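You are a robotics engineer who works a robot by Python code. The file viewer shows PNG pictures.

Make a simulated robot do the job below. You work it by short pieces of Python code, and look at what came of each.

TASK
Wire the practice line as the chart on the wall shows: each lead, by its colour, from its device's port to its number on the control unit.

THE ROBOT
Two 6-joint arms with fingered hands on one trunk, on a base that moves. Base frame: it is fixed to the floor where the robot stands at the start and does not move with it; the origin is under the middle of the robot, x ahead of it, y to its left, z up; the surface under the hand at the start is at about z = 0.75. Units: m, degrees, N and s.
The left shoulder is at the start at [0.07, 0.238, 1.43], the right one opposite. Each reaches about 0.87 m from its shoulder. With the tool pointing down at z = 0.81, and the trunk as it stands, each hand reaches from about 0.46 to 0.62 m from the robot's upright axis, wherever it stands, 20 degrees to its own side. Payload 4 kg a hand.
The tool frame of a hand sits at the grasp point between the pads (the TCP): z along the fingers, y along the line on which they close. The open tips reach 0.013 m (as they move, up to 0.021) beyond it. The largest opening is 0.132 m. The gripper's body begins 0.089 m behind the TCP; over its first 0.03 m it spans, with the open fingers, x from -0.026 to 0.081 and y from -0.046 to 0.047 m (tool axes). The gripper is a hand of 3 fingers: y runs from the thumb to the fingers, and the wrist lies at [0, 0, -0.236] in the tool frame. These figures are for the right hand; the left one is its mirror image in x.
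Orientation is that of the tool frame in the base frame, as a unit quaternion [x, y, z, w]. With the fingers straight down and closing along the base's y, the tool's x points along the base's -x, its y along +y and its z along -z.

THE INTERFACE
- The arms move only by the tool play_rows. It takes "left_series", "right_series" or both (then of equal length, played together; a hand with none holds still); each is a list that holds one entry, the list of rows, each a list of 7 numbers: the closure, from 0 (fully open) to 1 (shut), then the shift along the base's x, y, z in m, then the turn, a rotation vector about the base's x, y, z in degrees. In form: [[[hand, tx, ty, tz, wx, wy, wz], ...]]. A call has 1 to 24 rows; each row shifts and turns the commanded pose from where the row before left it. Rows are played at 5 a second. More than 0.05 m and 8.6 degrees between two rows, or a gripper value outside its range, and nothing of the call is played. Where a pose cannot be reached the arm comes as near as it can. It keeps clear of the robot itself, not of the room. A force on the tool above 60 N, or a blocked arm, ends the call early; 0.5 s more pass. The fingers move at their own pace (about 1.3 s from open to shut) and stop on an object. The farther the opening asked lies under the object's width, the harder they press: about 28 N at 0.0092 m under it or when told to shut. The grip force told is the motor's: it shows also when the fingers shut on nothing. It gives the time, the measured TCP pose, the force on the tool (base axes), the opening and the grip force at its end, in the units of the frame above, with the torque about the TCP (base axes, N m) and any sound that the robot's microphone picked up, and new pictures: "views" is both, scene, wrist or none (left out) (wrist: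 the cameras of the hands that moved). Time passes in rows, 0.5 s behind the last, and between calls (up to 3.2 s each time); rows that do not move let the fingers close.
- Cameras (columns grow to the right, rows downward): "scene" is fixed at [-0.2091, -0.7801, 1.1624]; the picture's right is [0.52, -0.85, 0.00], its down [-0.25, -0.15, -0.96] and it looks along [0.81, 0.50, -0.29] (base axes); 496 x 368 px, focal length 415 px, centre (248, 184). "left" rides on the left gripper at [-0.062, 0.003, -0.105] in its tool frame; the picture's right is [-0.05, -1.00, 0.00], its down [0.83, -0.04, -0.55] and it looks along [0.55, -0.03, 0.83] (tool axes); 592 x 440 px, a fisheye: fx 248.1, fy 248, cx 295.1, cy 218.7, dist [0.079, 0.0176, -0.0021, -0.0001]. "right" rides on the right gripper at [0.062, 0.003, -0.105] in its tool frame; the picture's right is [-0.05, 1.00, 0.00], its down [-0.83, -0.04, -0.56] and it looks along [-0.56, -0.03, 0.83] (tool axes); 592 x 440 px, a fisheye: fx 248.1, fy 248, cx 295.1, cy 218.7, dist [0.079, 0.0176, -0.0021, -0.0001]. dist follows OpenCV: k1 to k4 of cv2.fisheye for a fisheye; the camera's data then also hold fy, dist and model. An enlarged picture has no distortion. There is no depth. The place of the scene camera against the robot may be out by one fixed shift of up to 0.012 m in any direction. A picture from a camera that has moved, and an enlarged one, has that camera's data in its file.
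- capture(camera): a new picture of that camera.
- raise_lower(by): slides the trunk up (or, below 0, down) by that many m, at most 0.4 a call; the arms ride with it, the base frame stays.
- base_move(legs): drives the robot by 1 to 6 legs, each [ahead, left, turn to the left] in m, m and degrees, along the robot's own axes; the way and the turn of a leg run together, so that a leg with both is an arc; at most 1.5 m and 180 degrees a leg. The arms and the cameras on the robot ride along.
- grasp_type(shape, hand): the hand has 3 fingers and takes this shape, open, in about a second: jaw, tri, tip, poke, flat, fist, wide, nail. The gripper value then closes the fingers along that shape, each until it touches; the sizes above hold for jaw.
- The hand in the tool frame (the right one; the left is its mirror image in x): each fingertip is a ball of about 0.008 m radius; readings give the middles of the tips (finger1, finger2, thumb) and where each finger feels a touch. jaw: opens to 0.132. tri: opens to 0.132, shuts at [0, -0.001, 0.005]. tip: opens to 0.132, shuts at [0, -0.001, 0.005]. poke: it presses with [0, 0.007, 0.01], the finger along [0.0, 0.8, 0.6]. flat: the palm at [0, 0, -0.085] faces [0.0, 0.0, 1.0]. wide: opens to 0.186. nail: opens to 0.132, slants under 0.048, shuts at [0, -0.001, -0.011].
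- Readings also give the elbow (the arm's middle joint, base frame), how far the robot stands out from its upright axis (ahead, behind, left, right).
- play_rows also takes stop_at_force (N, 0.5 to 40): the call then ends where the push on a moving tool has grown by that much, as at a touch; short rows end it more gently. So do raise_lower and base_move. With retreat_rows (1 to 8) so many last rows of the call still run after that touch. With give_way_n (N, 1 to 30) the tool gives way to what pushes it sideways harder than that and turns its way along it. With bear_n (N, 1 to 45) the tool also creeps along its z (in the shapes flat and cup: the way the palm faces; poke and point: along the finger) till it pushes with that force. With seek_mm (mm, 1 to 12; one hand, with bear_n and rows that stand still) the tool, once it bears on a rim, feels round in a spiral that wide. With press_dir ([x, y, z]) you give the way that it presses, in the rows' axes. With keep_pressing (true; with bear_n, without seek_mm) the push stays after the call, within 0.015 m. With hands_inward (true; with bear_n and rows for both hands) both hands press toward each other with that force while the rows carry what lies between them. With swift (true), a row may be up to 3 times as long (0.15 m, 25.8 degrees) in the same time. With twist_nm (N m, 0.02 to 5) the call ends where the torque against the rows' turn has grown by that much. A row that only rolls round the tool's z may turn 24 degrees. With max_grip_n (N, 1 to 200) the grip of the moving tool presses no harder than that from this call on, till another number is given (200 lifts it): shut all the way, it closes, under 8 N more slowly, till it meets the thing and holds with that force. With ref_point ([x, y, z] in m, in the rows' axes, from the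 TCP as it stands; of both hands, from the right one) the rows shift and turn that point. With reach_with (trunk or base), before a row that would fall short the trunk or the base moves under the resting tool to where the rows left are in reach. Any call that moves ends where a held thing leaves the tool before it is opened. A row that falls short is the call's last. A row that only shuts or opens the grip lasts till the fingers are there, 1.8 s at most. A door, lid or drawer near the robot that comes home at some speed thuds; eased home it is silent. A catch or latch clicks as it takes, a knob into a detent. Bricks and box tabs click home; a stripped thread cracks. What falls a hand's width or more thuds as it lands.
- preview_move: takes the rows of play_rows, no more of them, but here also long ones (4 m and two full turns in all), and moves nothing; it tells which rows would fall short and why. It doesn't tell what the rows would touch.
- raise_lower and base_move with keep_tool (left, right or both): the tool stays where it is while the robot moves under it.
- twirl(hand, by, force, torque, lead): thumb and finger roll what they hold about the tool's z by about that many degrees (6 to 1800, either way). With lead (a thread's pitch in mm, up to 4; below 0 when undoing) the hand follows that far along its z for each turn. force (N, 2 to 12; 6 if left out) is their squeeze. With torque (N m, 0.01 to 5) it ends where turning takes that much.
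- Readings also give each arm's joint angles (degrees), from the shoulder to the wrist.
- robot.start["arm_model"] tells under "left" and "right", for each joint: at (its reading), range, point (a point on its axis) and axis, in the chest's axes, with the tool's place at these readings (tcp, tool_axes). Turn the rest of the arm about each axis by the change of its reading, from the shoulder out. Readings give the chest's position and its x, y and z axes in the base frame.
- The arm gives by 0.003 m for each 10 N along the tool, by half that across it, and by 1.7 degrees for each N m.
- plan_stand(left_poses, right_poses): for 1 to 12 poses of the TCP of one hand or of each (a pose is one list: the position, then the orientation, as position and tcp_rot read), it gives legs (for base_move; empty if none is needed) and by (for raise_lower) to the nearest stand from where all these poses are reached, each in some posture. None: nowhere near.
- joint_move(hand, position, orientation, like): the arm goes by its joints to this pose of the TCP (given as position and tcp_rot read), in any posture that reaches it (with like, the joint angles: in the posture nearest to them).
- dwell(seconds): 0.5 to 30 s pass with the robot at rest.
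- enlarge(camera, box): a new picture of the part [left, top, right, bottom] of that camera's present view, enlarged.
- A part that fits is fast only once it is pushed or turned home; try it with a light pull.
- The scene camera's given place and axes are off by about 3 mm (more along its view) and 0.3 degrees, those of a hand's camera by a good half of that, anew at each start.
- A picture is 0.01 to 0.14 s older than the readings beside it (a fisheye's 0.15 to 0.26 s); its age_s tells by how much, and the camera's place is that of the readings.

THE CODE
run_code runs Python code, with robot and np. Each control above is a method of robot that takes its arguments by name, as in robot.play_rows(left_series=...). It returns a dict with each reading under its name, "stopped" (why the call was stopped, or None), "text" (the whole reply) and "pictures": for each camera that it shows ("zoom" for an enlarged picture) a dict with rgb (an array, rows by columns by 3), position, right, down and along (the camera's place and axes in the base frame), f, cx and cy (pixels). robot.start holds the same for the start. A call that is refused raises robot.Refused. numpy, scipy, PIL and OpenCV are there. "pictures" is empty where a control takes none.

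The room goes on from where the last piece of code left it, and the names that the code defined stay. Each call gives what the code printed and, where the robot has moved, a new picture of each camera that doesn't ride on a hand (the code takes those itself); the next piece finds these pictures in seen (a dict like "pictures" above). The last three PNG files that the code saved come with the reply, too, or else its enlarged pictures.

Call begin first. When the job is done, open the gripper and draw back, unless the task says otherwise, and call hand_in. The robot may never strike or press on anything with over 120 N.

Request:
begin()

```text
The code runs in /workdir/runs/start0.
time: 0.0
left_position: [0.4892, 0.2555, 0.9615]
left_tcp_rot: [0.0, 1.0, 0.001, -0.001]
left_ft_force: [-0.7, 0.0, -0.2]
left_torque: [0.02, 0.02, -0.04]
left_gripper_width: 0.132
left_gripper_force: 0.0
left_shape: jaw
left_fingertips: [[-0.0113, 0.0745, 0.0051], [0.0114, 0.0739, 0.0056], [0.0002, -0.075, 0.0035]]
left_joint angles: [14.5, 3.4, 0.0, 94.2, 3.5, -108.6, 90.3]
left_elbow: [0.1788, 0.2577, 1.126]
right_position: [0.354, -0.5029, 0.8513]
right_tcp_rot: [0.001, 1.0, 0.001, 0.0]
right_ft_force: [0.0, -0.2, 0.5]
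right_torque: [0.0, 0.0, -0.01]
right_gripper_width: 0.1319
right_gripper_force: 0.1
right_shape: jaw
right_fingertips: [[0.0123, 0.0737, 0.0061], [-0.013, 0.0744, 0.0054], [0.0006, -0.075, 0.0042]]
right_joint angles: [-10.4, 43.0, 0.0, 83.2, 44.0, -74.6, -94.8]
right_elbow: [0.0562, -0.4572, 1.1937]
trunk travel left (down, up): [-0.875, 0.065]
robot x, y, heading: [0.0022, -0.0005, 0.3]
stands out: [0.577, 0.235, 0.34, 0.588]
chest position: [0.0023, -0.0018, 1.4289]
chest axes: [[1.0, 0.0, -0.0018], [0.0, 1.0, 0.0008], [0.0018, -0.0008, 1.0]]
at 0 s; pictures: scene
```

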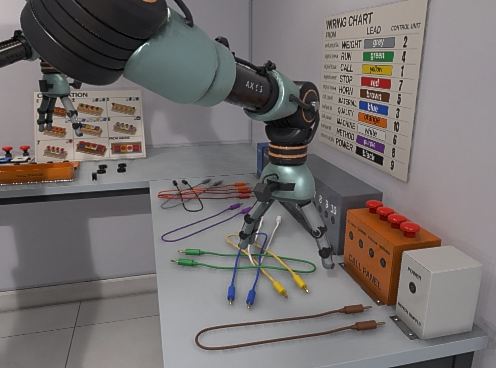

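```python
from PIL import Image
import json
print(robot.start.keys())
print(robot.start['arm_model'])
def save(p,name,scale=1):
    im=Image.fromarray(p['rgb'])
    if scale!=1: im=im.resize((int(im.width*scale),int(im.height*scale)),Image.LANCZOS)
    im.save(name)
r=robot.enlarge(camera='scene',box=[310,0,440,190]); save(r['pictures']['zoom'],'chart.png')
print(r['text'])
r=robot.capture(camera='right'); save(r['pictures']['right'],'r.png',1.5); print(r['text'])
r=robot.capture(camera='left'); save(r['pictures']['left'],'l.png',1.5)
print({k:v for k,v in r['pictures']['left'].items() if k!='rgb'})
```

```text
dict_keys(['stopped', 'text', 'time', 'left_position', 'left_tcp_rot', 'left_ft_force', 'left_torque', 'left_gripper_width', 'left_gripper_force', 'left_shape', 'left_fingertips', 'left_joint angles', 'left_elbow', 'right_position', 'right_tcp_rot', 'right_ft_force', 'right_torque', 'right_gripper_width', 'right_gripper_force', 'right_shape', 'right_fingertips', 'right_joint angles', 'right_elbow', 'trunk travel left (down, up)', 'robot x, y, heading', 'stands out', 'chest position', 'chest axes', 'pictures', 'arm_model'])
{'left': {'at': [14.47, 3.43, 0.0, 94.22, 3.5, -108.63, 90.27], 'range': [[-66.0, 170.0], [-23.0, 147.0], [0.0, 0.0], [2.0, 144.0], [-164.0, 164.0], [-115.0, 115.0], [-172.0, 172.0]], 'point': [[0.0674, 0.1691, 0.0004], [0.0674, 0.2389, 0.0004], [0.0915, 0.2445, -0.0925], [0.1769, 0.2578, -0.3018], [0.2821, 0.2591, -0.2976], [0.4851, 0.2582, -0.2285], [0.4853, 0.2582, -0.2835]], 'axis': [[0.0, -1.0, 0.0008], [0.9678, 0.0002, 0.2517], [0.0, 0.0, 0.0], [0.015, -0.9983, -0.057], [-0.9467, 0.0041, -0.3221], [-0.0046, -1.0, 0.0008], [-0.0027, 0.0008, 1.0]], 'slides': [False, False, False, False, False, False, False], 'tcp': [0.4858, 0.258, -0.4648],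 'tool_axes': [[-1.0, 0.0, -0.0027], [0.0, 1.0, -0.0008], [0.0027, -0.0008, -1.0]]}, 'right': {'at': [-10.44, 42.96, 0.0, 83.22, 44.04, -74.59, -94.8], 'range': [[-66.0, 170.0], [-23.0, 147.0], [0.0, 0.0], [2.0, 144.0], [-164.0, 164.0], [-115.0, 115.0], [-172.0, 172.0]], 'point': [[0.0674, -0.1667, 0.0007], [0.0674, -0.2365, 0.0008], [0.0547, -0.3021, -0.0684], [0.0547, -0.4551, -0.2352], [0.1444, -0.4835, -0.2825], [0.3506, -0.5008, -0.3389], [0.3508, -0.5009, -0.3939]], 'axis': [[0.0, -1.0, 0.0008], [-0.9838, 0.0002, 0.1793], [0.0, 0.0, 0.0], [0.1222, -0.7313, 0.6711], [0.9614, -0.0807, -0.263], [-0.0835, -0.9965, 0.0005], [0.0027, -0.0007, -1.0]], 'slides': [False, False, False, False, False, False, False], 'tcp': [0.3513, -0.501, -0.5753], 'tool_axes': [[-1.0, -0.0002, -0.0027], [-0.0002, 1.0, -0.0007], [0.0027, -0.0007, -1.0]]}}
1.94 times; it has an f, cx and cy of its own
taken
{'position': array([0.5508, 0.2595, 1.066 ]), 'right': array([ 0.051 , -0.9986, -0.0021]), 'down': array([-0.8301, -0.0435,  0.5559]), 'along': array([-0.5553, -0.0266, -0.8312]), 'f': 248.1, 'cx': 295.1, 'cy': 218.7, 'fy': 248.0, 'dist': array([ 0.079 ,  0.0176, -0.0021, -0.0001]), 'model': 'fisheye', 'age_s': 0.242}
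at 0 s; pictures: chart.png, r.png, l.png
```

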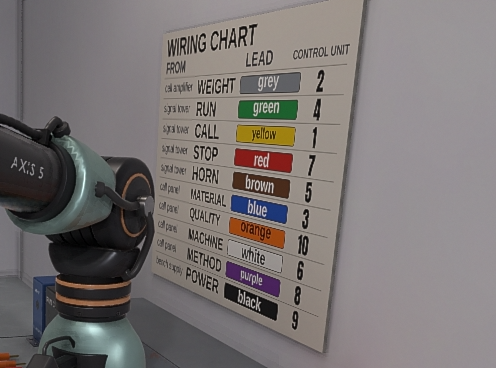

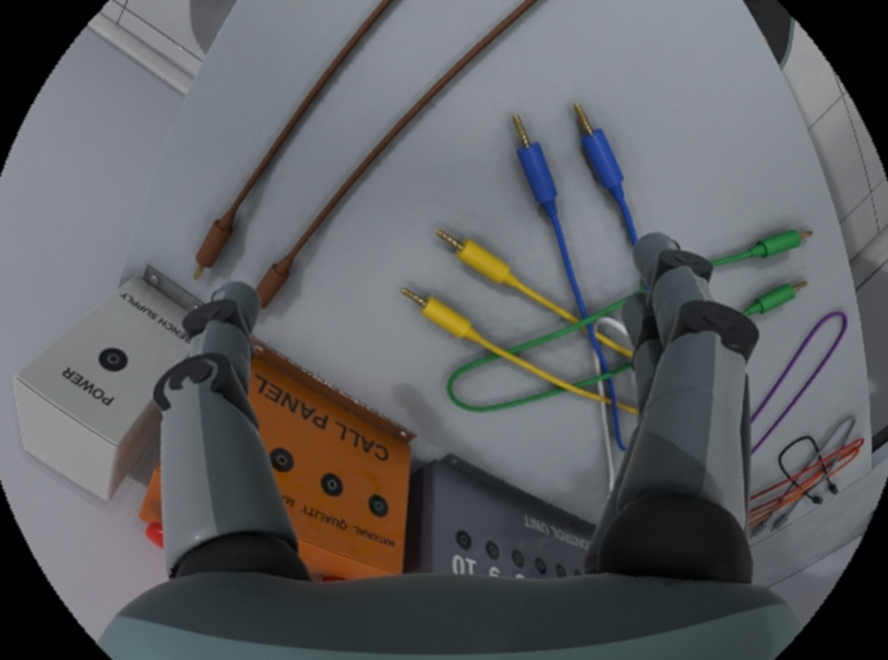

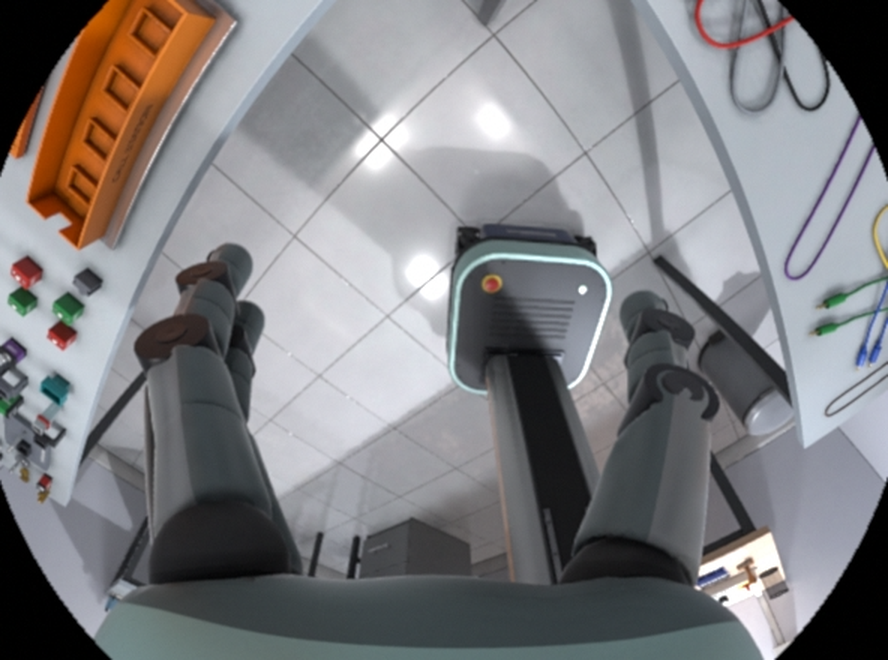

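```python
import cv2, time
from scipy.spatial.transform import Rotation as Rot
np.set_printoptions(precision=4,suppress=True,linewidth=150)
def camR(p): return np.stack([p['right'],p['down'],p['along']],1)
def proj(p,X):
    X=np.asarray(X,float); c=(X-p['position'])@camR(p)
    if p.get('model')=='fisheye':
        r=np.hypot(c[...,0],c[...,1]); th=np.arctan2(r,c[...,2]); k=p['dist']
        td=th*(1+k[0]*th**2+k[1]*th**4+k[2]*th**6+k[3]*th**8)
        s=td/np.maximum(r,1e-9)
        return np.stack([p['cx']+p['f']*s*c[...,0],p['cy']+p['fy']*s*c[...,1]],-1)
    z=np.where(c[...,2]>1e-6,c[...,2],1e-6)
    return np.stack([p['cx']+p['f']*c[...,0]/z,p['cy']+p.get('fy',p['f'])*c[...,1]/z],-1)
def ray(p,u,v):
    x=(u-p['cx'])/p['f']; y=(v-p['cy'])/p.get('fy',p['f'])
    if p.get('model')=='fisheye':
        td=np.hypot(x,y); th=td; k=p['dist']
        for i in range(20):
            th=th-(th*(1+k[0]*th**2+k[1]*th**4+k[2]*th**6+k[3]*th**8)-td)/(1+3*k[0]*th**2+5*k[1]*th**4+7*k[2]*th**6+9*k[3]*th**8)
        s=np.sin(th)/max(td,1e-9); d=np.array([x*s,y*s,np.cos(th)])
    else:
        d=np.array([x,y,1.]); d/=np.linalg.norm(d)
    d=camR(p)@d
    return d/np.linalg.norm(d)
def onplane(p,u,v,z=0.75):
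    d=ray(p,u,v); return p['position']+d*(z-p['position'][2])/d[2]
def onpl(p,u,v,P0,n):
    d=ray(p,u,v); return p['position']+d*((np.asarray(P0)-p['position'])@n)/(d@n)
def tri(obs):
    A=np.zeros((3,3));b=np.zeros(3)
    for p,u,v in obs:
        d=ray(p,u,v);M=np.eye(3)-np.outer(d,d);A+=M;b+=M@p['position']
    X=np.linalg.solve(A,b)
    return X,[float(np.linalg.norm(np.cross(X-p['position'],ray(p,u,v)))) for p,u,v in obs]
def warp(p,O,ex,ey,w,h,res):
    # O = top-left; ex to right, ey down
    jj,ii=np.meshgrid(np.arange(int(round(w/res))),np.arange(int(round(h/res))))
    X=np.asarray(O)+jj[...,None]*res*np.asarray(ex)+ii[...,None]*res*np.asarray(ey)
    uv=proj(p,X).astype(np.float32)
    return cv2.remap(p['rgb'],uv[...,0],uv[...,1],cv2.INTER_CUBIC)
def cap(c): return robot.capture(camera=c)['pictures'][c]
def zoom(c,box): return robot.enlarge(camera=c,box=[int(b) for b in box])['pictures']['zoom']
pr=cap('right'); pl=cap('left'); ps=robot.start['pictures']['scene']
def topxy(p,name,x0=-0.1,x1=1.2,y0=-1.1,y1=0.9,res=0.002):
    im=warp(p,[x1,y1,0.75],[0,-1,0],[-1,0,0],y1-y0,x1-x0,res).copy()
    for x in np.arange(np.ceil(x0*10)/10,x1,0.1):
        i=int((x1-x)/res); cv2.line(im,(0,i),(8,i),(255,255,0),1); cv2.putText(im,'%.1f'%x,(10,i+4),0,0.4,(255,255,0),1)
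    for y in np.arange(np.ceil(y0*10)/10,y1,0.1):
        j=int((y1-y)/res); cv2.line(im,(j,0),(j,8),(255,255,0),1); cv2.putText(im,'%.1f'%y,(j-12,22),0,0.4,(255,255,0),1)
    Image.fromarray(im).save(name)
topxy(pl,'tl.png'); topxy(ps,'ts.png')
save(zoom('scene',[320,30,420,170]),'chart.png',1.6)
```

```text
at 0 s; pictures: tl.png, ts.png, chart.png
```

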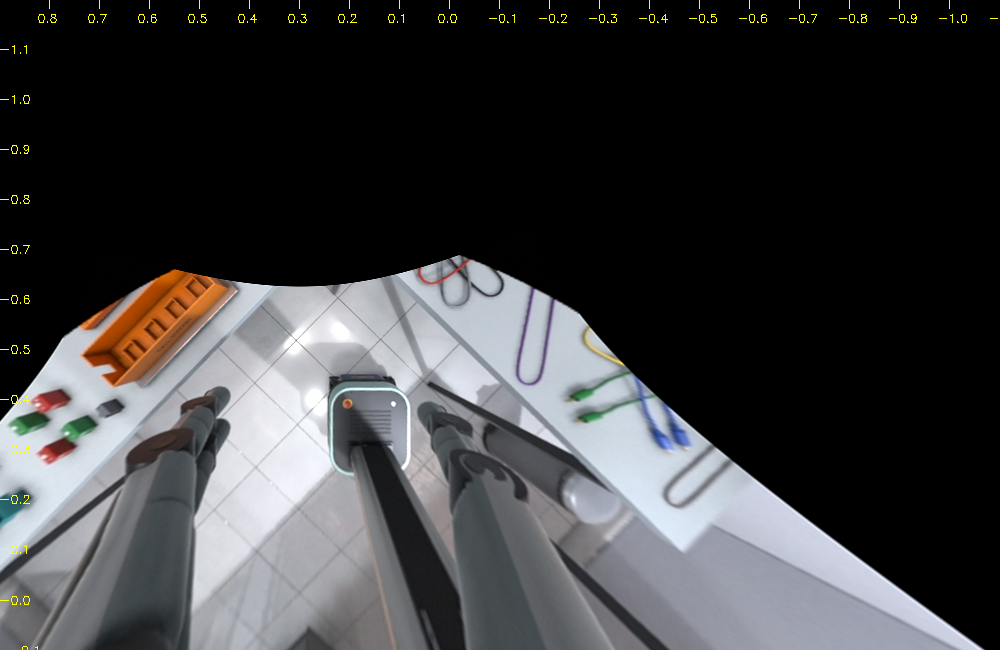

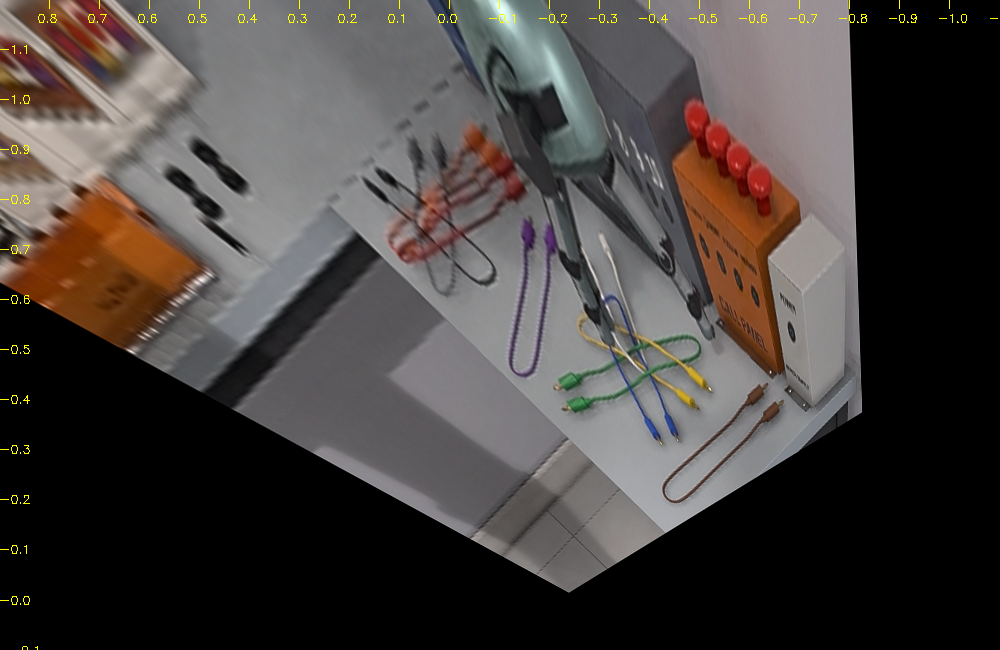

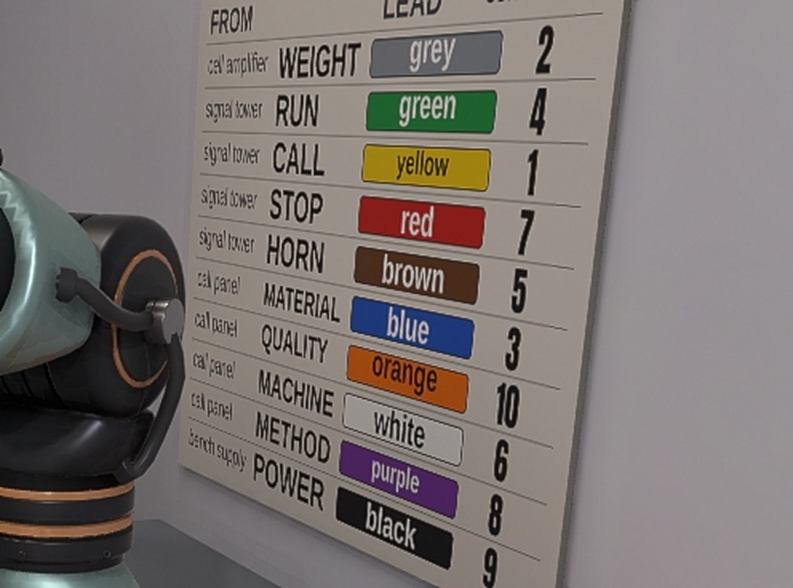

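```python
S=dict(robot.start)
GR={'left':0.0,'right':0.0}
def upd(r):
    global S
    for k,v in r.items():
        if k not in('pictures',): S[k]=v
    return r
def pos(h): return np.array(S[h+'_position'],float)
def rot(h): return Rot.from_quat(S[h+'_tcp_rot'])
def brief(h):
    print(h,'t',S['time'],'p',pos(h),'F',S[h+'_ft_force'],'T',S[h+'_torque'],'w',S[h+'_gripper_width'],'gf',S[h+'_gripper_force'],'q',S[h+'_joint angles'],'stop',S['stopped'])
def mkrows(p0,R0,p1,R1,g,step=0.04,ang=7.5,nmin=1):
    d=np.asarray(p1)-p0; w=(R1*R0.inv()).as_rotvec(degrees=True)
    n=max(nmin,int(np.ceil(np.linalg.norm(d)/step)),int(np.ceil(np.linalg.norm(w)/ang)))
    return [[float(g)]+[float(x) for x in d/n]+[float(x) for x in w/n] for i in range(n)]
def play(h,rows,**kw):
    r=None
    for i in range(0,len(rows),24):
        r=upd(robot.play_rows(**{h+'_series':[rows[i:i+24]]},**kw))
        GR[h]=rows[min(i+23,len(rows)-1)][0]
        if r['stopped']: print('STOPPED',r['stopped']); break
    return r
def move(h,p=None,R=None,g=None,step=0.04,ang=7.5,**kw):
    p=pos(h) if p is None else np.asarray(p,float); R=rot(h) if R is None else R; g=GR[h] if g is None else g
    return play(h,mkrows(pos(h),rot(h),p,R,g,step,ang),**kw)
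def prev(h,p,R):
    d=np.asarray(p)-pos(h); w=(R*rot(h).inv()).as_rotvec(degrees=True)
    return robot.preview_move(**{h+'_series':[[[GR[h]]+[float(x) for x in d]+[float(x) for x in w]]]})
R0=Rot.from_quat([0,1,0,0])
def Rtool(yaw,tilt=0,h='right'):
    # yaw: heading in which the hand camera looks; tilt>0: fingers lean forward along that heading
    R=Rot.from_euler('z',yaw,degrees=True)*Rot.from_euler('y',-tilt,degrees=True)*R0
    if h=='left': R=R*Rot.from_euler('z',180,degrees=True)
    return R
r=move('right',[0.354,-0.5029,1.0]); brief('right')
print(prev('right',[0.40,-0.30,1.05],Rtool(-44,10))['text'])
r=move('right',[0.40,-0.30,1.05],Rtool(-44,10)); print(r['text'])
p1=cap('right'); save(p1,'r.png',1.6)
```

```text
right t 1.6 p [ 0.3563 -0.5026  0.999 ] F [0.6, -0.1, -0.4] T [0.04, -0.02, -0.03] w 0.1319 gf 0.1 q [-29.3, 83.6, 0.0, 105.6, 75.5, -63.5, -72.7] stop None
right hand would fall short: row 1 (row 1: joint 5 at its end (1 is at the shoulder); short by 0.031 m and 6.0 degrees; the last pose is in reach with the trunk moved by 0.05 m; with reach_with the robot looks for a place from which the rows are in reach)
right fingertips at the last pose, as now bent (base frame): [[0.441, -0.238, 1.045], [0.458, -0.255, 1.049], [0.346, -0.354, 1.049]]
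time: 3.8
left_position: [0.4884, 0.2566, 0.9631]
left_tcp_rot: [0.0, 1.0, 0.001, -0.001]
left_ft_force: [0.4, 0.8, 0.3]
left_torque: [0.0, -0.02, -0.04]
left_gripper_width: 0.132
left_gripper_force: 0.2
left_shape: jaw
left_fingertips: [[-0.0113, 0.0745, 0.0051], [0.0114, 0.0739, 0.0056], [0.0002, -0.075, 0.0035]]
left_joint angles: [14.5, 3.4, 0.0, 94.2, 3.4, -108.7, 90.2]
left_elbow: [0.1799, 0.2574, 1.1245]
right_position: [0.3891, -0.329, 1.0422]
right_tcp_rot: [0.318, 0.945, -0.026, 0.068]
right_ft_force: [-1.0, -0.2, 0.7]
right_torque: [0.01, -0.02, 0.0]
right_gripper_width: 0.132
right_gripper_force: 0.1
right_shape: jaw
right_fingertips: [[0.0123, 0.0737, 0.0061], [-0.013, 0.0744, 0.0054], [0.0006, -0.075, 0.0042]]
right_joint angles: [-3.3, 27.1, 0.0, 127.7, 23.7, -115.1, -37.7]
right_elbow: [0.0806, -0.3833, 1.1444]
right hand out of reach, approached as far as the arm can: row 6 (row 6: joint 5 at its end (1 is at the shoulder); short by 0.034 m and 7.0 degrees)
right joints allow a turn about the tool's z of: [210.0, -130.0]
trunk travel left (down, up): [-0.875, 0.065]
robot x, y, heading: [0.0022, -0.0005, 0.3]
stands out: [0.577, 0.235, 0.34, 0.455]
chest position: [0.0024, -0.0014, 1.4289]
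chest axes: [[1.0, 0.0, -0.0019], [0.0, 1.0, 0.0006], [0.0019, -0.0006, 1.0]]
at 4 s; pictures: scene, r.png
```

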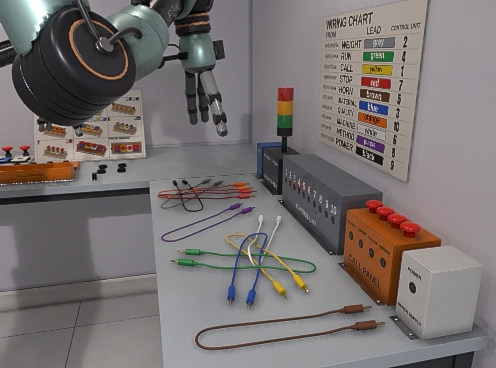

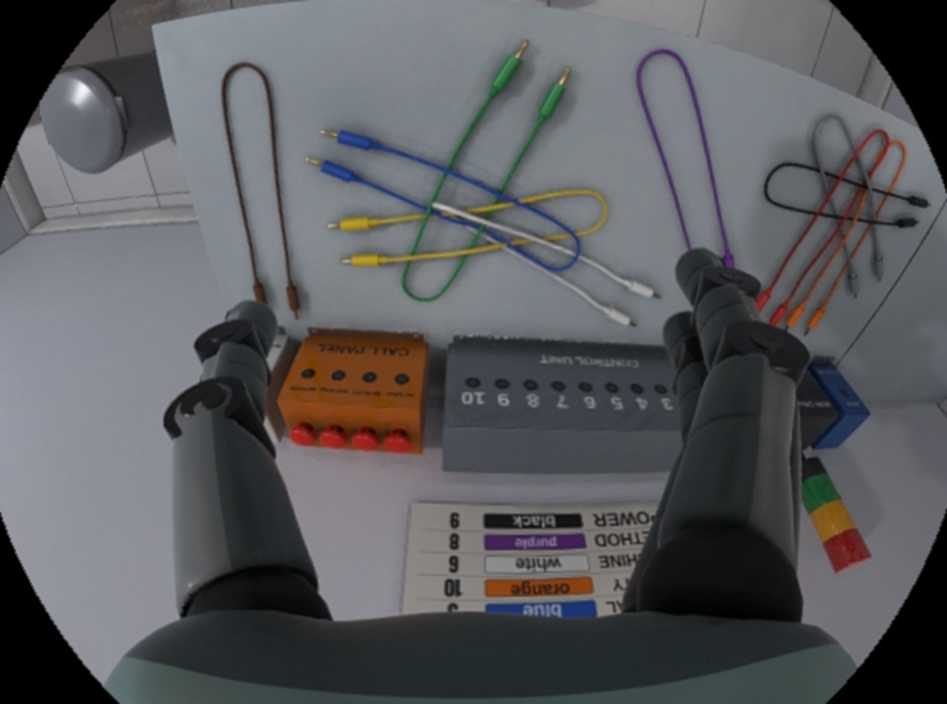

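```python
HD=-44.0
def setframe(hd):
    global A,B,Z,HD
    HD=hd; A=np.array([np.cos(np.radians(hd)),np.sin(np.radians(hd)),0]); B=np.array([-A[1],A[0],0]); Z=np.array([0,0,1.])
setframe(-44)
def W(a,b,z): return a*A+b*B+z*Z
def ab(X): X=np.asarray(X); return np.array([X@A,X@B,X[2]])
def top(p,name=None,a0=0.35,a1=1.0,b0=-0.35,b1=0.85,res=0.001,z=0.753,grid=0.05):
    im=warp(p,W(a1,b1,z),-B,-A,b1-b0,a1-a0,res).copy()
    for x in np.arange(np.ceil(a0/grid)*grid,a1,grid):
        i=int(round((a1-x)/res)); cv2.line(im,(0,i),(8,i),(255,255,0),1); cv2.putText(im,'%.2f'%x,(10,i+4),0,0.4,(255,255,0),1)
    for y in np.arange(np.ceil(b0/grid)*grid,b1,grid):
        j=int(round((b1-y)/res)); cv2.line(im,(j,0),(j,8),(255,255,0),1); cv2.putText(im,'%.2f'%y,(j-14,22),0,0.4,(255,255,0),1)
    if name: Image.fromarray(im).save(name)
    return im
top(p1,'t.png')
save(zoom('scene',[240,130,350,250]),'z1.png',1.8)
save(zoom('scene',[330,190,490,350]),'z2.png',1.8)
```

```text
at 4 s; pictures: t.png, z1.png, z2.png
```

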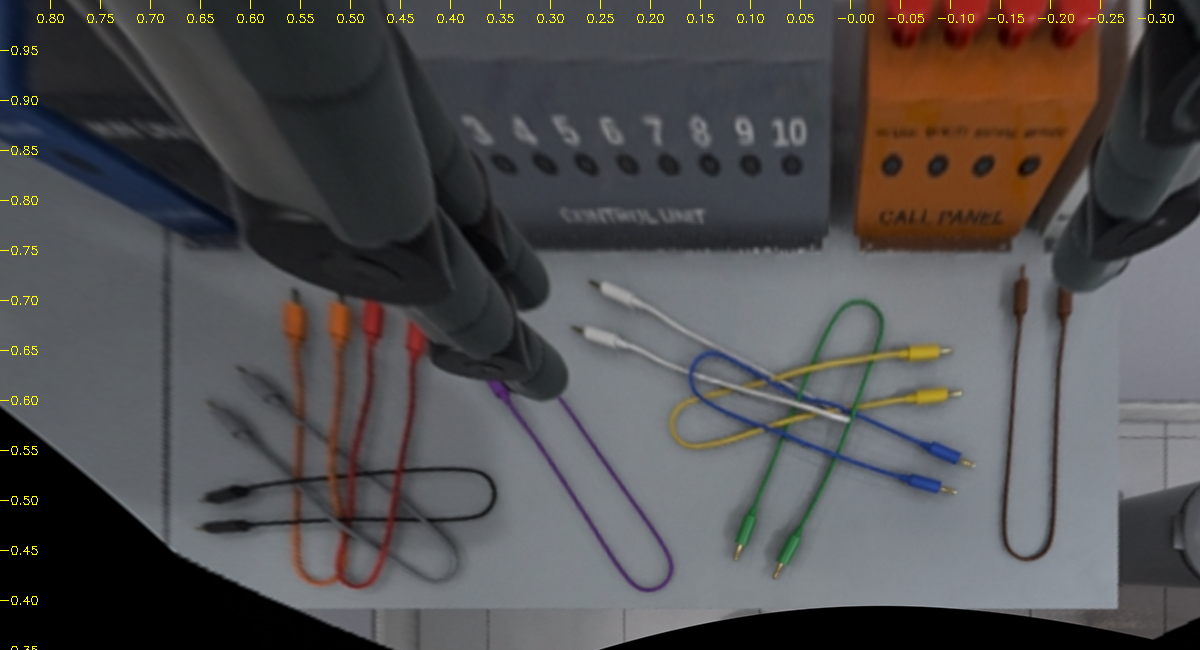

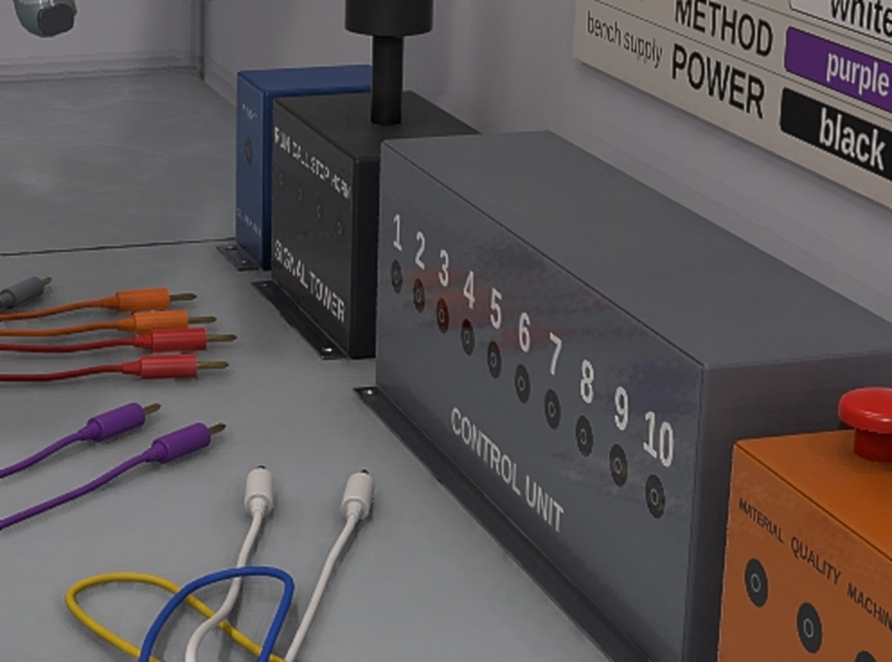

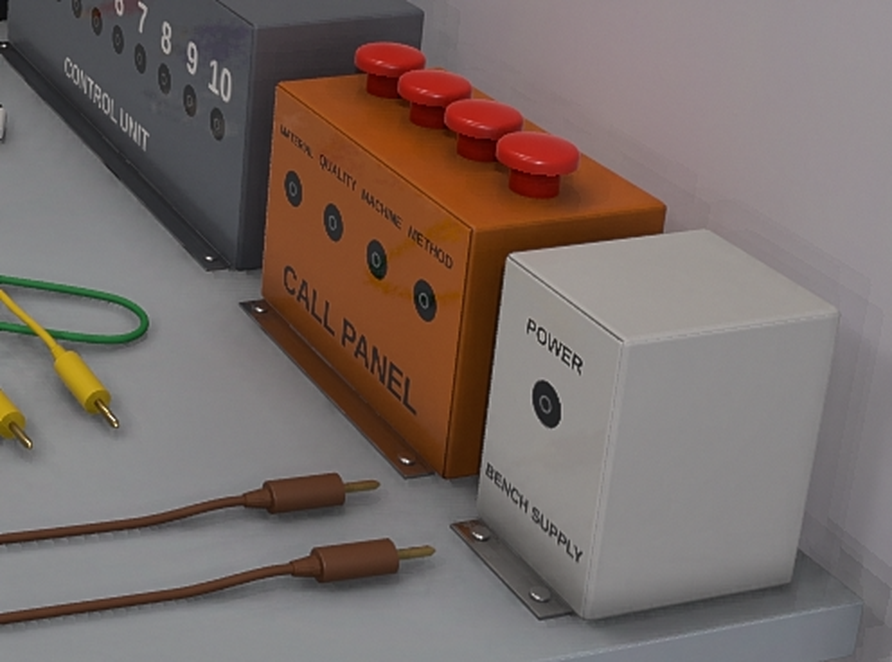

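```python
def grip(h,g,n=1,**kw):
    return play(h,[[float(g),0,0,0,0,0,0]]*n,**kw)
ims=[]
for sh in ['jaw','tri','tip','nail']:
    r=upd(robot.grasp_type(shape=sh,hand='right')); GR['right']=0
    for g in [0.6,0.8,0.9]:
        r=grip('right',g,2)
        print(sh,g,S['right_gripper_width'],S['right_fingertips'])
    ims.append(zoom('scene',[160,10,260,150])['rgb'])
    ims.append(zoom('right',[200,120,400,340])['rgb'])
print([i.shape for i in ims])
Image.fromarray(np.vstack([np.hstack(ims[0::2][:2]),np.hstack(ims[0::2][2:])])).save('a.png')
Image.fromarray(np.vstack([np.hstack(ims[1::2][:2]),np.hstack(ims[1::2][2:])])).save('b.png')
```

```text
jaw 0.6 0.0529 [[0.0124, 0.0336, 0.0053], [-0.0118, 0.0342, 0.005], [-0.0001, -0.035, 0.0035]]
jaw 0.8 0.0274 [[0.0123, 0.0208, 0.0055], [-0.0122, 0.0201, 0.0057], [-0.0002, -0.0217, 0.0026]]
jaw 0.9 0.011 [[0.0119, 0.0138, 0.0049], [-0.0122, 0.0138, 0.005], [0.0005, -0.0149, 0.0041]]
tri 0.6 0.052 [[0.0124, 0.034, 0.0045], [-0.012, 0.0339, 0.0053], [-0.0006, -0.0353, 0.004]]
tri 0.8 0.0272 [[0.0118, 0.0211, 0.0055], [-0.0129, 0.0207, 0.0049], [0.0001, -0.0224, 0.0046]]
tri 0.9 0.014 [[0.0118, 0.0121, 0.0028], [-0.0121, 0.0113, 0.0039], [-0.0003, -0.0114, 0.0018]]
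tip 0.6 0.0528 [[0.012, 0.0337, 0.0048], [-0.0124, 0.0331, 0.0047], [0.0002, -0.0356, 0.0037]]
tip 0.8 0.0258 [[0.0116, 0.0209, 0.0055], [-0.0118, 0.0209, 0.0049], [0.0001, -0.0213, 0.0043]]
tip 0.9 0.0126 [[0.0115, 0.0117, 0.0042], [-0.0113, 0.0122, 0.0044], [-0.0004, -0.0118, 0.0027]]
nail 0.6 0.0528 [[0.0113, 0.0338, -0.0069], [-0.0125, 0.0348, -0.0086], [-0.0003, -0.0353, -0.0076]]
nail 0.8 0.026 [[0.0128, 0.0211, -0.0101], [-0.0121, 0.0211, -0.0106], [0.0001, -0.0224, -0.0124]]
nail 0.9 0.0124 [[0.0105, 0.0134, -0.0105], [-0.0122, 0.0137, -0.0109], [0.0002, -0.0153, -0.0127]]
[(368, 496, 3), (592, 592, 3), (368, 496, 3), (592, 592, 3), (368, 496, 3), (592, 592, 3), (368, 496, 3), (592, 592, 3)]
at 27 s; pictures: scene, a.png, b.png
```

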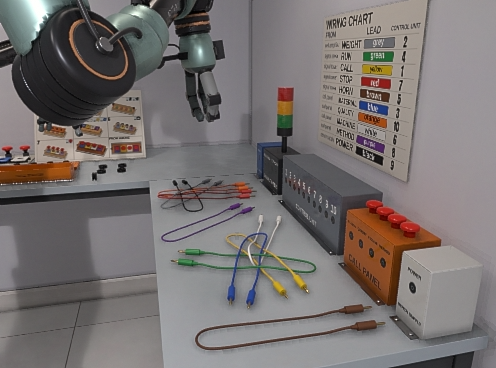

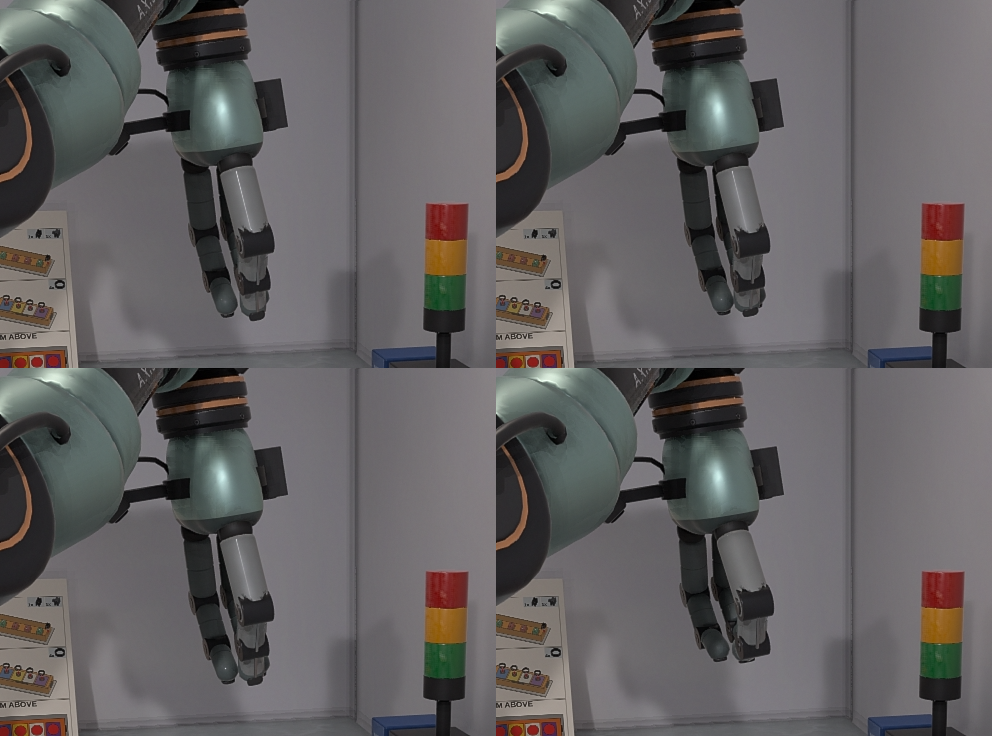

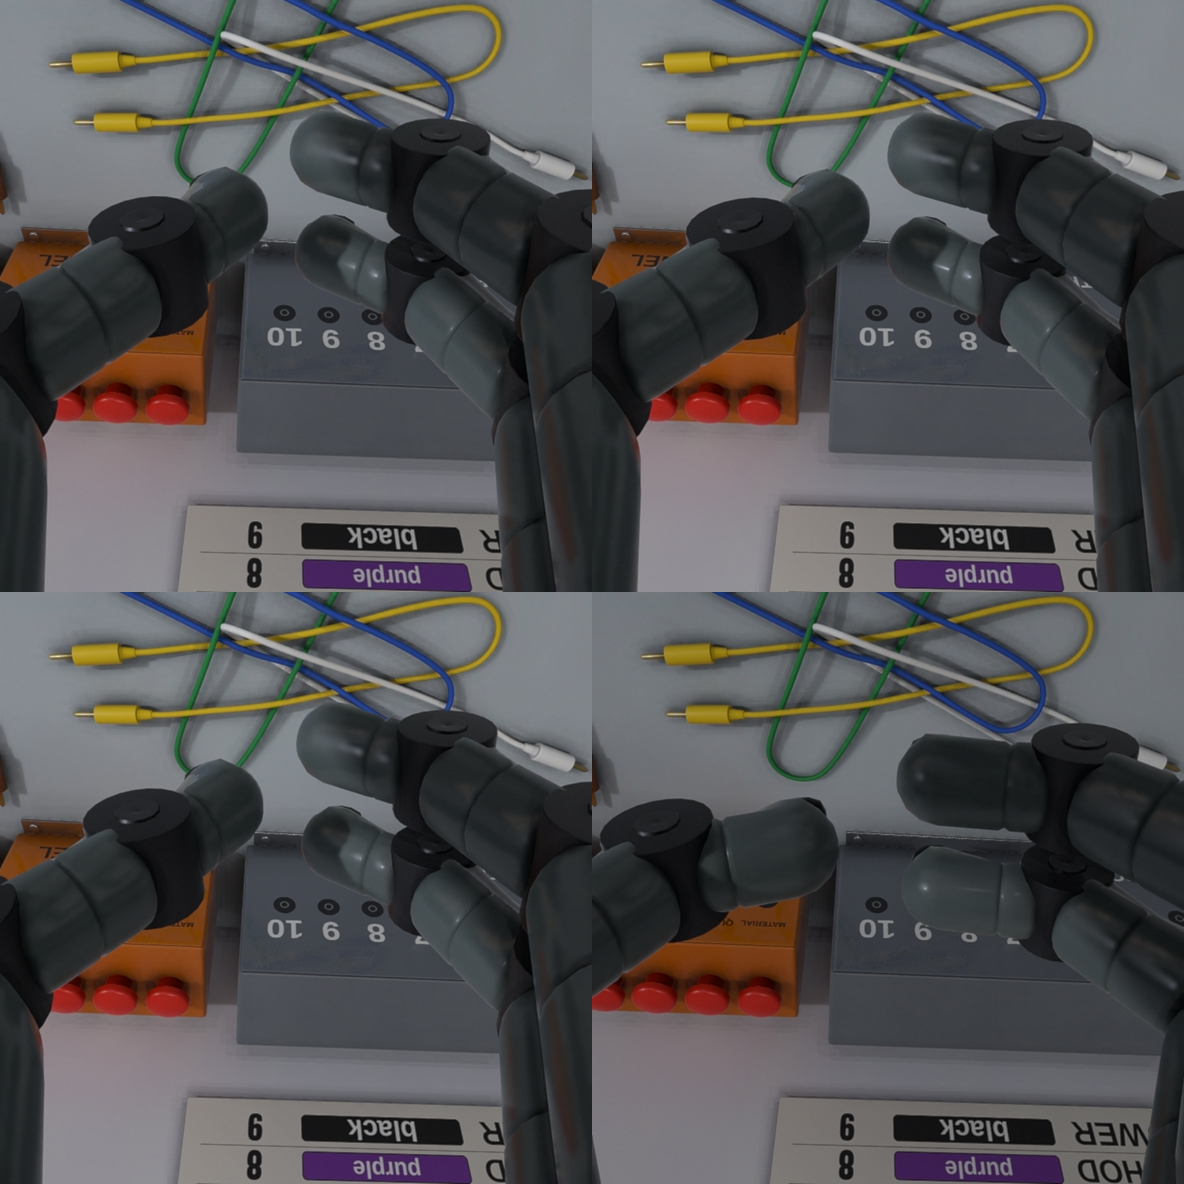

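```python
r=upd(robot.grasp_type(shape='jaw',hand='right')); GR['right']=0
pl=cap('left')
save(zoom('left',[230,0,560,320]),'a.png',1.5)
top(pl,'b.png',a0=-0.6,a1=1.1,b0=-0.8,b1=1.2,res=0.002,z=0.0,grid=0.1)
save(zoom('scene',[0,170,200,368]),'c.png',1.2)
```

```text
at 28 s; pictures: scene, a.png, b.png, c.png
```

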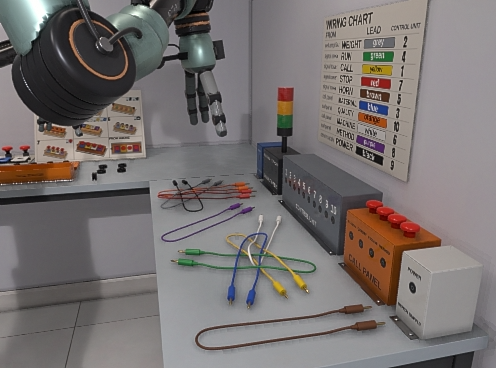

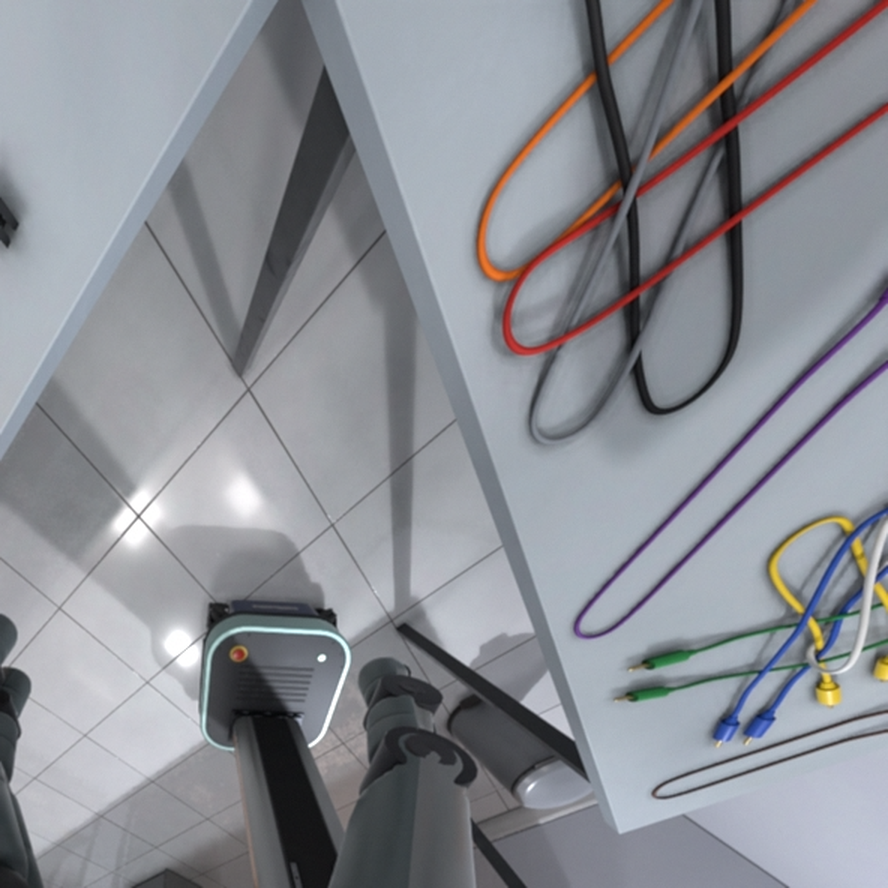

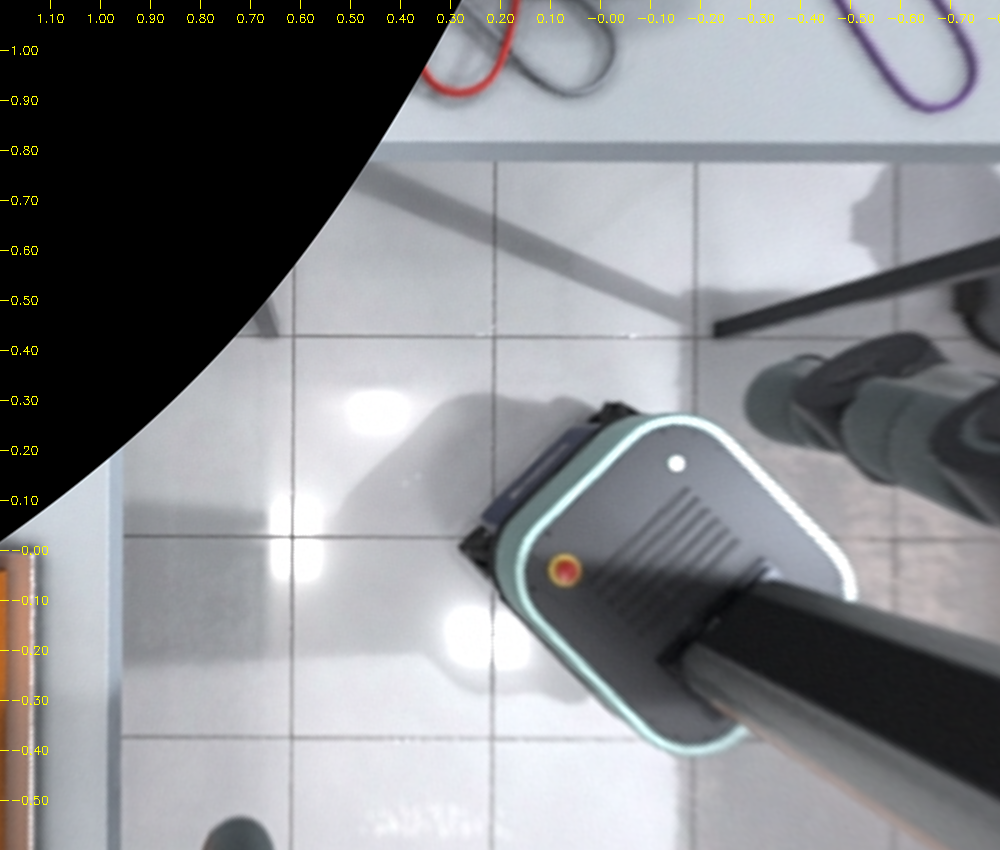

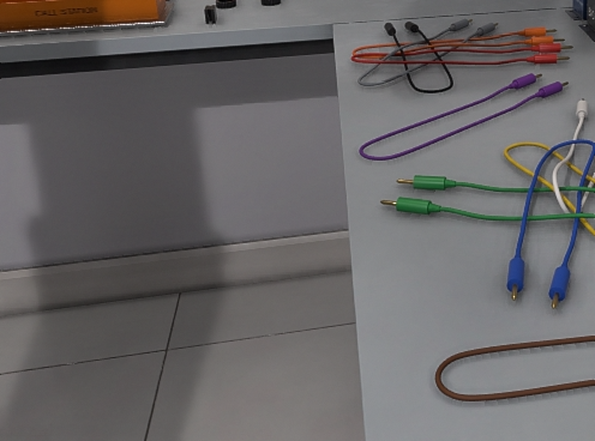

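```python
r=play('left',[[0,0,0,0.003,0,0,-20]]*9); brief('left')
r=upd(robot.raise_lower(by=0.05)); 
r=upd(robot.base_move(legs=[[0,0,-44.3]])); print(S['robot x, y, heading'],S['stopped'])
r=upd(robot.base_move(legs=[[0.08,0.20,0]])); print(r['text'])
pl=cap('left'); pr=cap('right')
save(pl,'l.png',1.5); save(pr,'r.png',1.5)
```

```text
Traceback (most recent call last):
  File "code7", line 2, in <module>
    r=play('left',[[0,0,0,0.003,0,0,-20]]*9); brief('left')
  File "code3", line 20, in play
    r=upd(robot.play_rows(**{h+'_series':[rows[i:i+24]]},**kw))
          ~~~~~~~~~~~~~~~^^^^^^^^^^^^^^^^^^^^^^^^^^^^^^^^^^^^^
Refused: row 1 steps farther than a row can; nothing moved
at 28 s; pictures: scene
```

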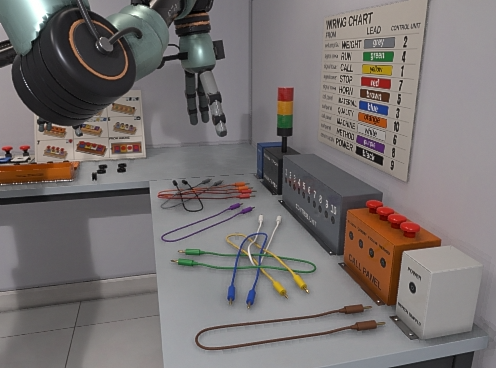

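```python
r=play('left',[[0,0,0,0.001,0,0,-7.5]]*24); brief('left')
r=upd(robot.raise_lower(by=0.05)); 
r=upd(robot.base_move(legs=[[0,0,-44.3]])); print(S['robot x, y, heading'],S['stopped'])
r=upd(robot.base_move(legs=[[0.08,0.20,0]])); print(r['text'])
pl=cap('left'); pr=cap('right')
save(pl,'l.png',1.5); save(pr,'r.png',1.5)
```

```text
left t 34.2 p [0.4866 0.2558 0.9867] F [-0.2, 0.2, 0.2] T [0.0, 0.03, 0.01] w 0.132 gf 0.0 q [15.3, 3.6, 0.0, 97.7, 3.8, -112.9, -89.5] stop None
[0.0011, -0.0026, -44.8] None
time: 40.0
left_position: [0.7228, -0.0852, 1.0371]
left_tcp_rot: [0.924, -0.382, 0.0, 0.0]
left_ft_force: [0.2, -0.3, 0.2]
left_torque: [0.0, -0.02, 0.01]
left_gripper_width: 0.132
left_gripper_force: 0.0
left_shape: jaw
left_fingertips: [[-0.0113, 0.0745, 0.0051], [0.0114, 0.0739, 0.0056], [0.0002, -0.075, 0.0035]]
left_joint angles: [15.4, 3.8, 0.0, 97.9, 4.0, -113.2, -89.4]
left_elbow: [0.5075, 0.1319, 1.177]
right_position: [0.2386, -0.4298, 1.0934]
right_tcp_rot: [0.656, 0.752, -0.051, 0.053]
right_ft_force: [0.0, 0.1, -0.9]
right_torque: [-0.01, 0.01, 0.0]
right_gripper_width: 0.1315
right_gripper_force: 0.1
right_shape: jaw
right_fingertips: [[0.0115, 0.0739, 0.0047], [-0.012, 0.0735, 0.0054], [0.0003, -0.075, 0.0041]]
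right_joint angles: [-3.2, 27.2, 0.0, 128.0, 23.9, -115.4, -37.5]
right_elbow: [-0.0164, -0.2542, 1.193]
trunk travel left (down, up): [-0.924, 0.016]
robot x, y, heading: [0.1927, 0.0786, -45.0]
stands out: [0.527, 0.27, 0.344, 0.454]
chest position: [0.1971, 0.076, 1.4781]
chest axes: [[0.7075, -0.7067, -0.0024], [0.7067, 0.7075, -0.0005], [0.0021, -0.0014, 1.0]]
at 40 s; pictures: scene, l.png, r.png
```

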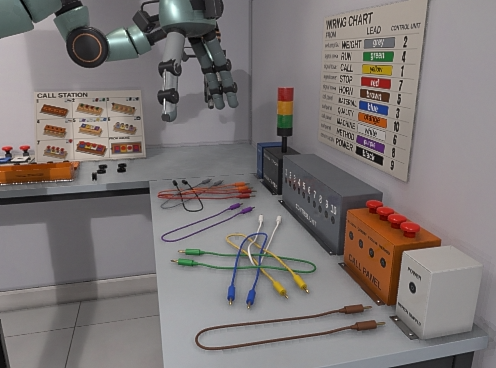

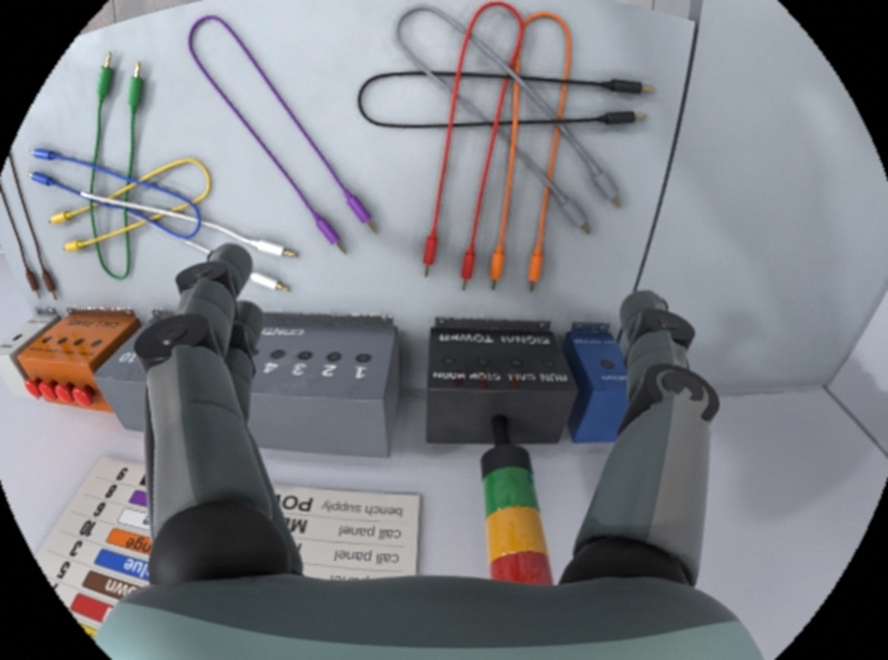

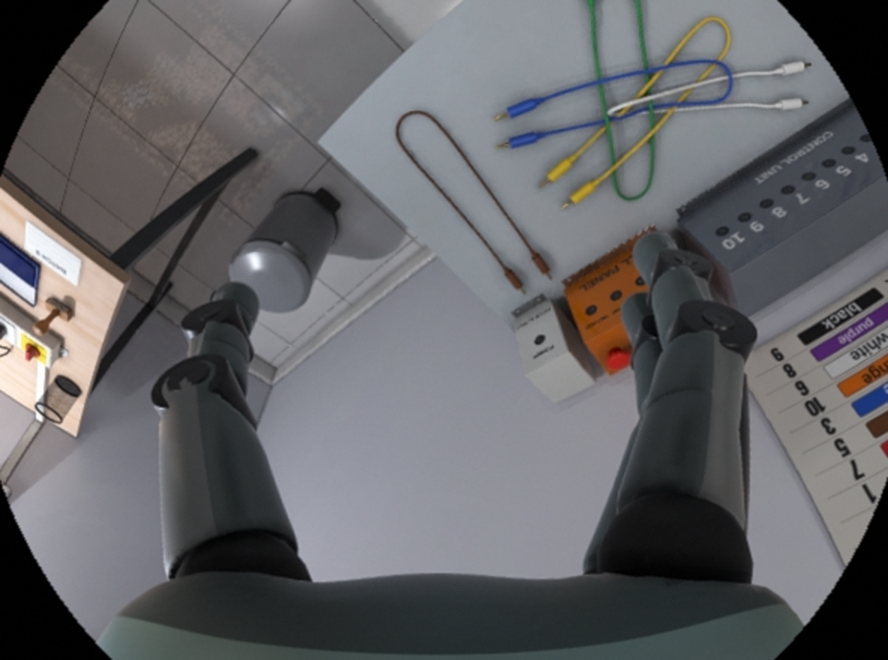

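```python
from scipy.optimize import least_squares
AM=robot.start['arm_model']
def fk_chest(h,q):
    m=AM[h]; Rm=np.eye(3); t=np.zeros(3); pts=[]
    for i in range(7):
        ax=np.array(m['axis'][i]); pt=np.array(m['point'][i]); pts.append(Rm@pt+t)
        if np.linalg.norm(ax)<0.5: continue
        Ri=Rot.from_rotvec(ax/np.linalg.norm(ax)*np.radians(q[i]-m['at'][i])).as_matrix()
        t=t+Rm@(pt-Ri@pt); Rm=Rm@Ri
    return Rm@np.array(m['tcp'])+t, Rm@np.array(m['tool_axes']).T, pts
def chest(): return np.array(S['chest position']), np.array(S['chest axes']).T
def fk(h,q,ch=None):
    c,Rc=ch or chest(); p,Rm,pts=fk_chest(h,q); return c+Rc@p, Rc@Rm,[c+Rc@x for x in pts]
def ik(h,p,R,q0=None,ch=None):
    q0=np.array(S[h+'_joint angles'] if q0 is None else q0,float); idx=[0,1,3,4,5,6]
    rg=np.array(AM[h]['range'])[idx]; Rt=R.as_matrix()
    def f(x):
        q=q0.copy(); q[idx]=x; pp,Rm,_=fk(h,q,ch)
        return np.r_[(pp-p)*1000,Rot.from_matrix(Rm@Rt.T).as_rotvec(degrees=True)*3]
    s=least_squares(f,np.clip(q0[idx],rg[:,0]+.1,rg[:,1]-.1),bounds=(rg[:,0],rg[:,1]),max_nfev=60)
    q=q0.copy(); q[idx]=s.x
    return q,np.linalg.norm(s.fun)
def chest_at(a,b,z,hd=None):
    hd=HD if hd is None else hd
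    return W(a,b,z),Rot.from_euler('z',hd,degrees=True).as_matrix()
for h in ['left','right']:
    print(fk(h,S[h+'_joint angles'])[0],pos(h))
def look(c,X,hw,p=None):
    p=p or cap(c); u,v=proj(p,X)
    Hh,Ww=p['rgb'].shape[:2]
    return zoom(c,[max(0,u-hw),max(0,v-hw),min(Ww,u+hw),min(Hh,v+hw)])
def hcat(ims):
    Hh=max(i.shape[0] for i in ims); return np.hstack([np.pad(i,((0,Hh-i.shape[0]),(0,0),(0,0))) for i in ims])
def vcat(ims):
    Ww=max(i.shape[1] for i in ims); return np.vstack([np.pad(i,((0,0),(0,Ww-i.shape[1]),(0,0))) for i in ims])
def sv(im,name): Image.fromarray(np.ascontiguousarray(im)).save(name)
z=look('left',W(0.49,0.49,0.755),65,pl); top(z,'a.png',0.39,0.62,0.33,0.68,0.00035)
z=look('right',W(0.58,0.04,0.755),60,pr); top(z,'b.png',0.42,0.72,-0.15,0.3,0.0004)
save(zoom('scene',[210,215,320,310]),'c.png',2)
```

```text
[ 0.7214 -0.0822  1.0384] [ 0.7228 -0.0852  1.0371]
[ 0.237  -0.4266  1.0953] [ 0.2386 -0.4298  1.0934]
at 40 s; pictures: a.png, b.png, c.png
```

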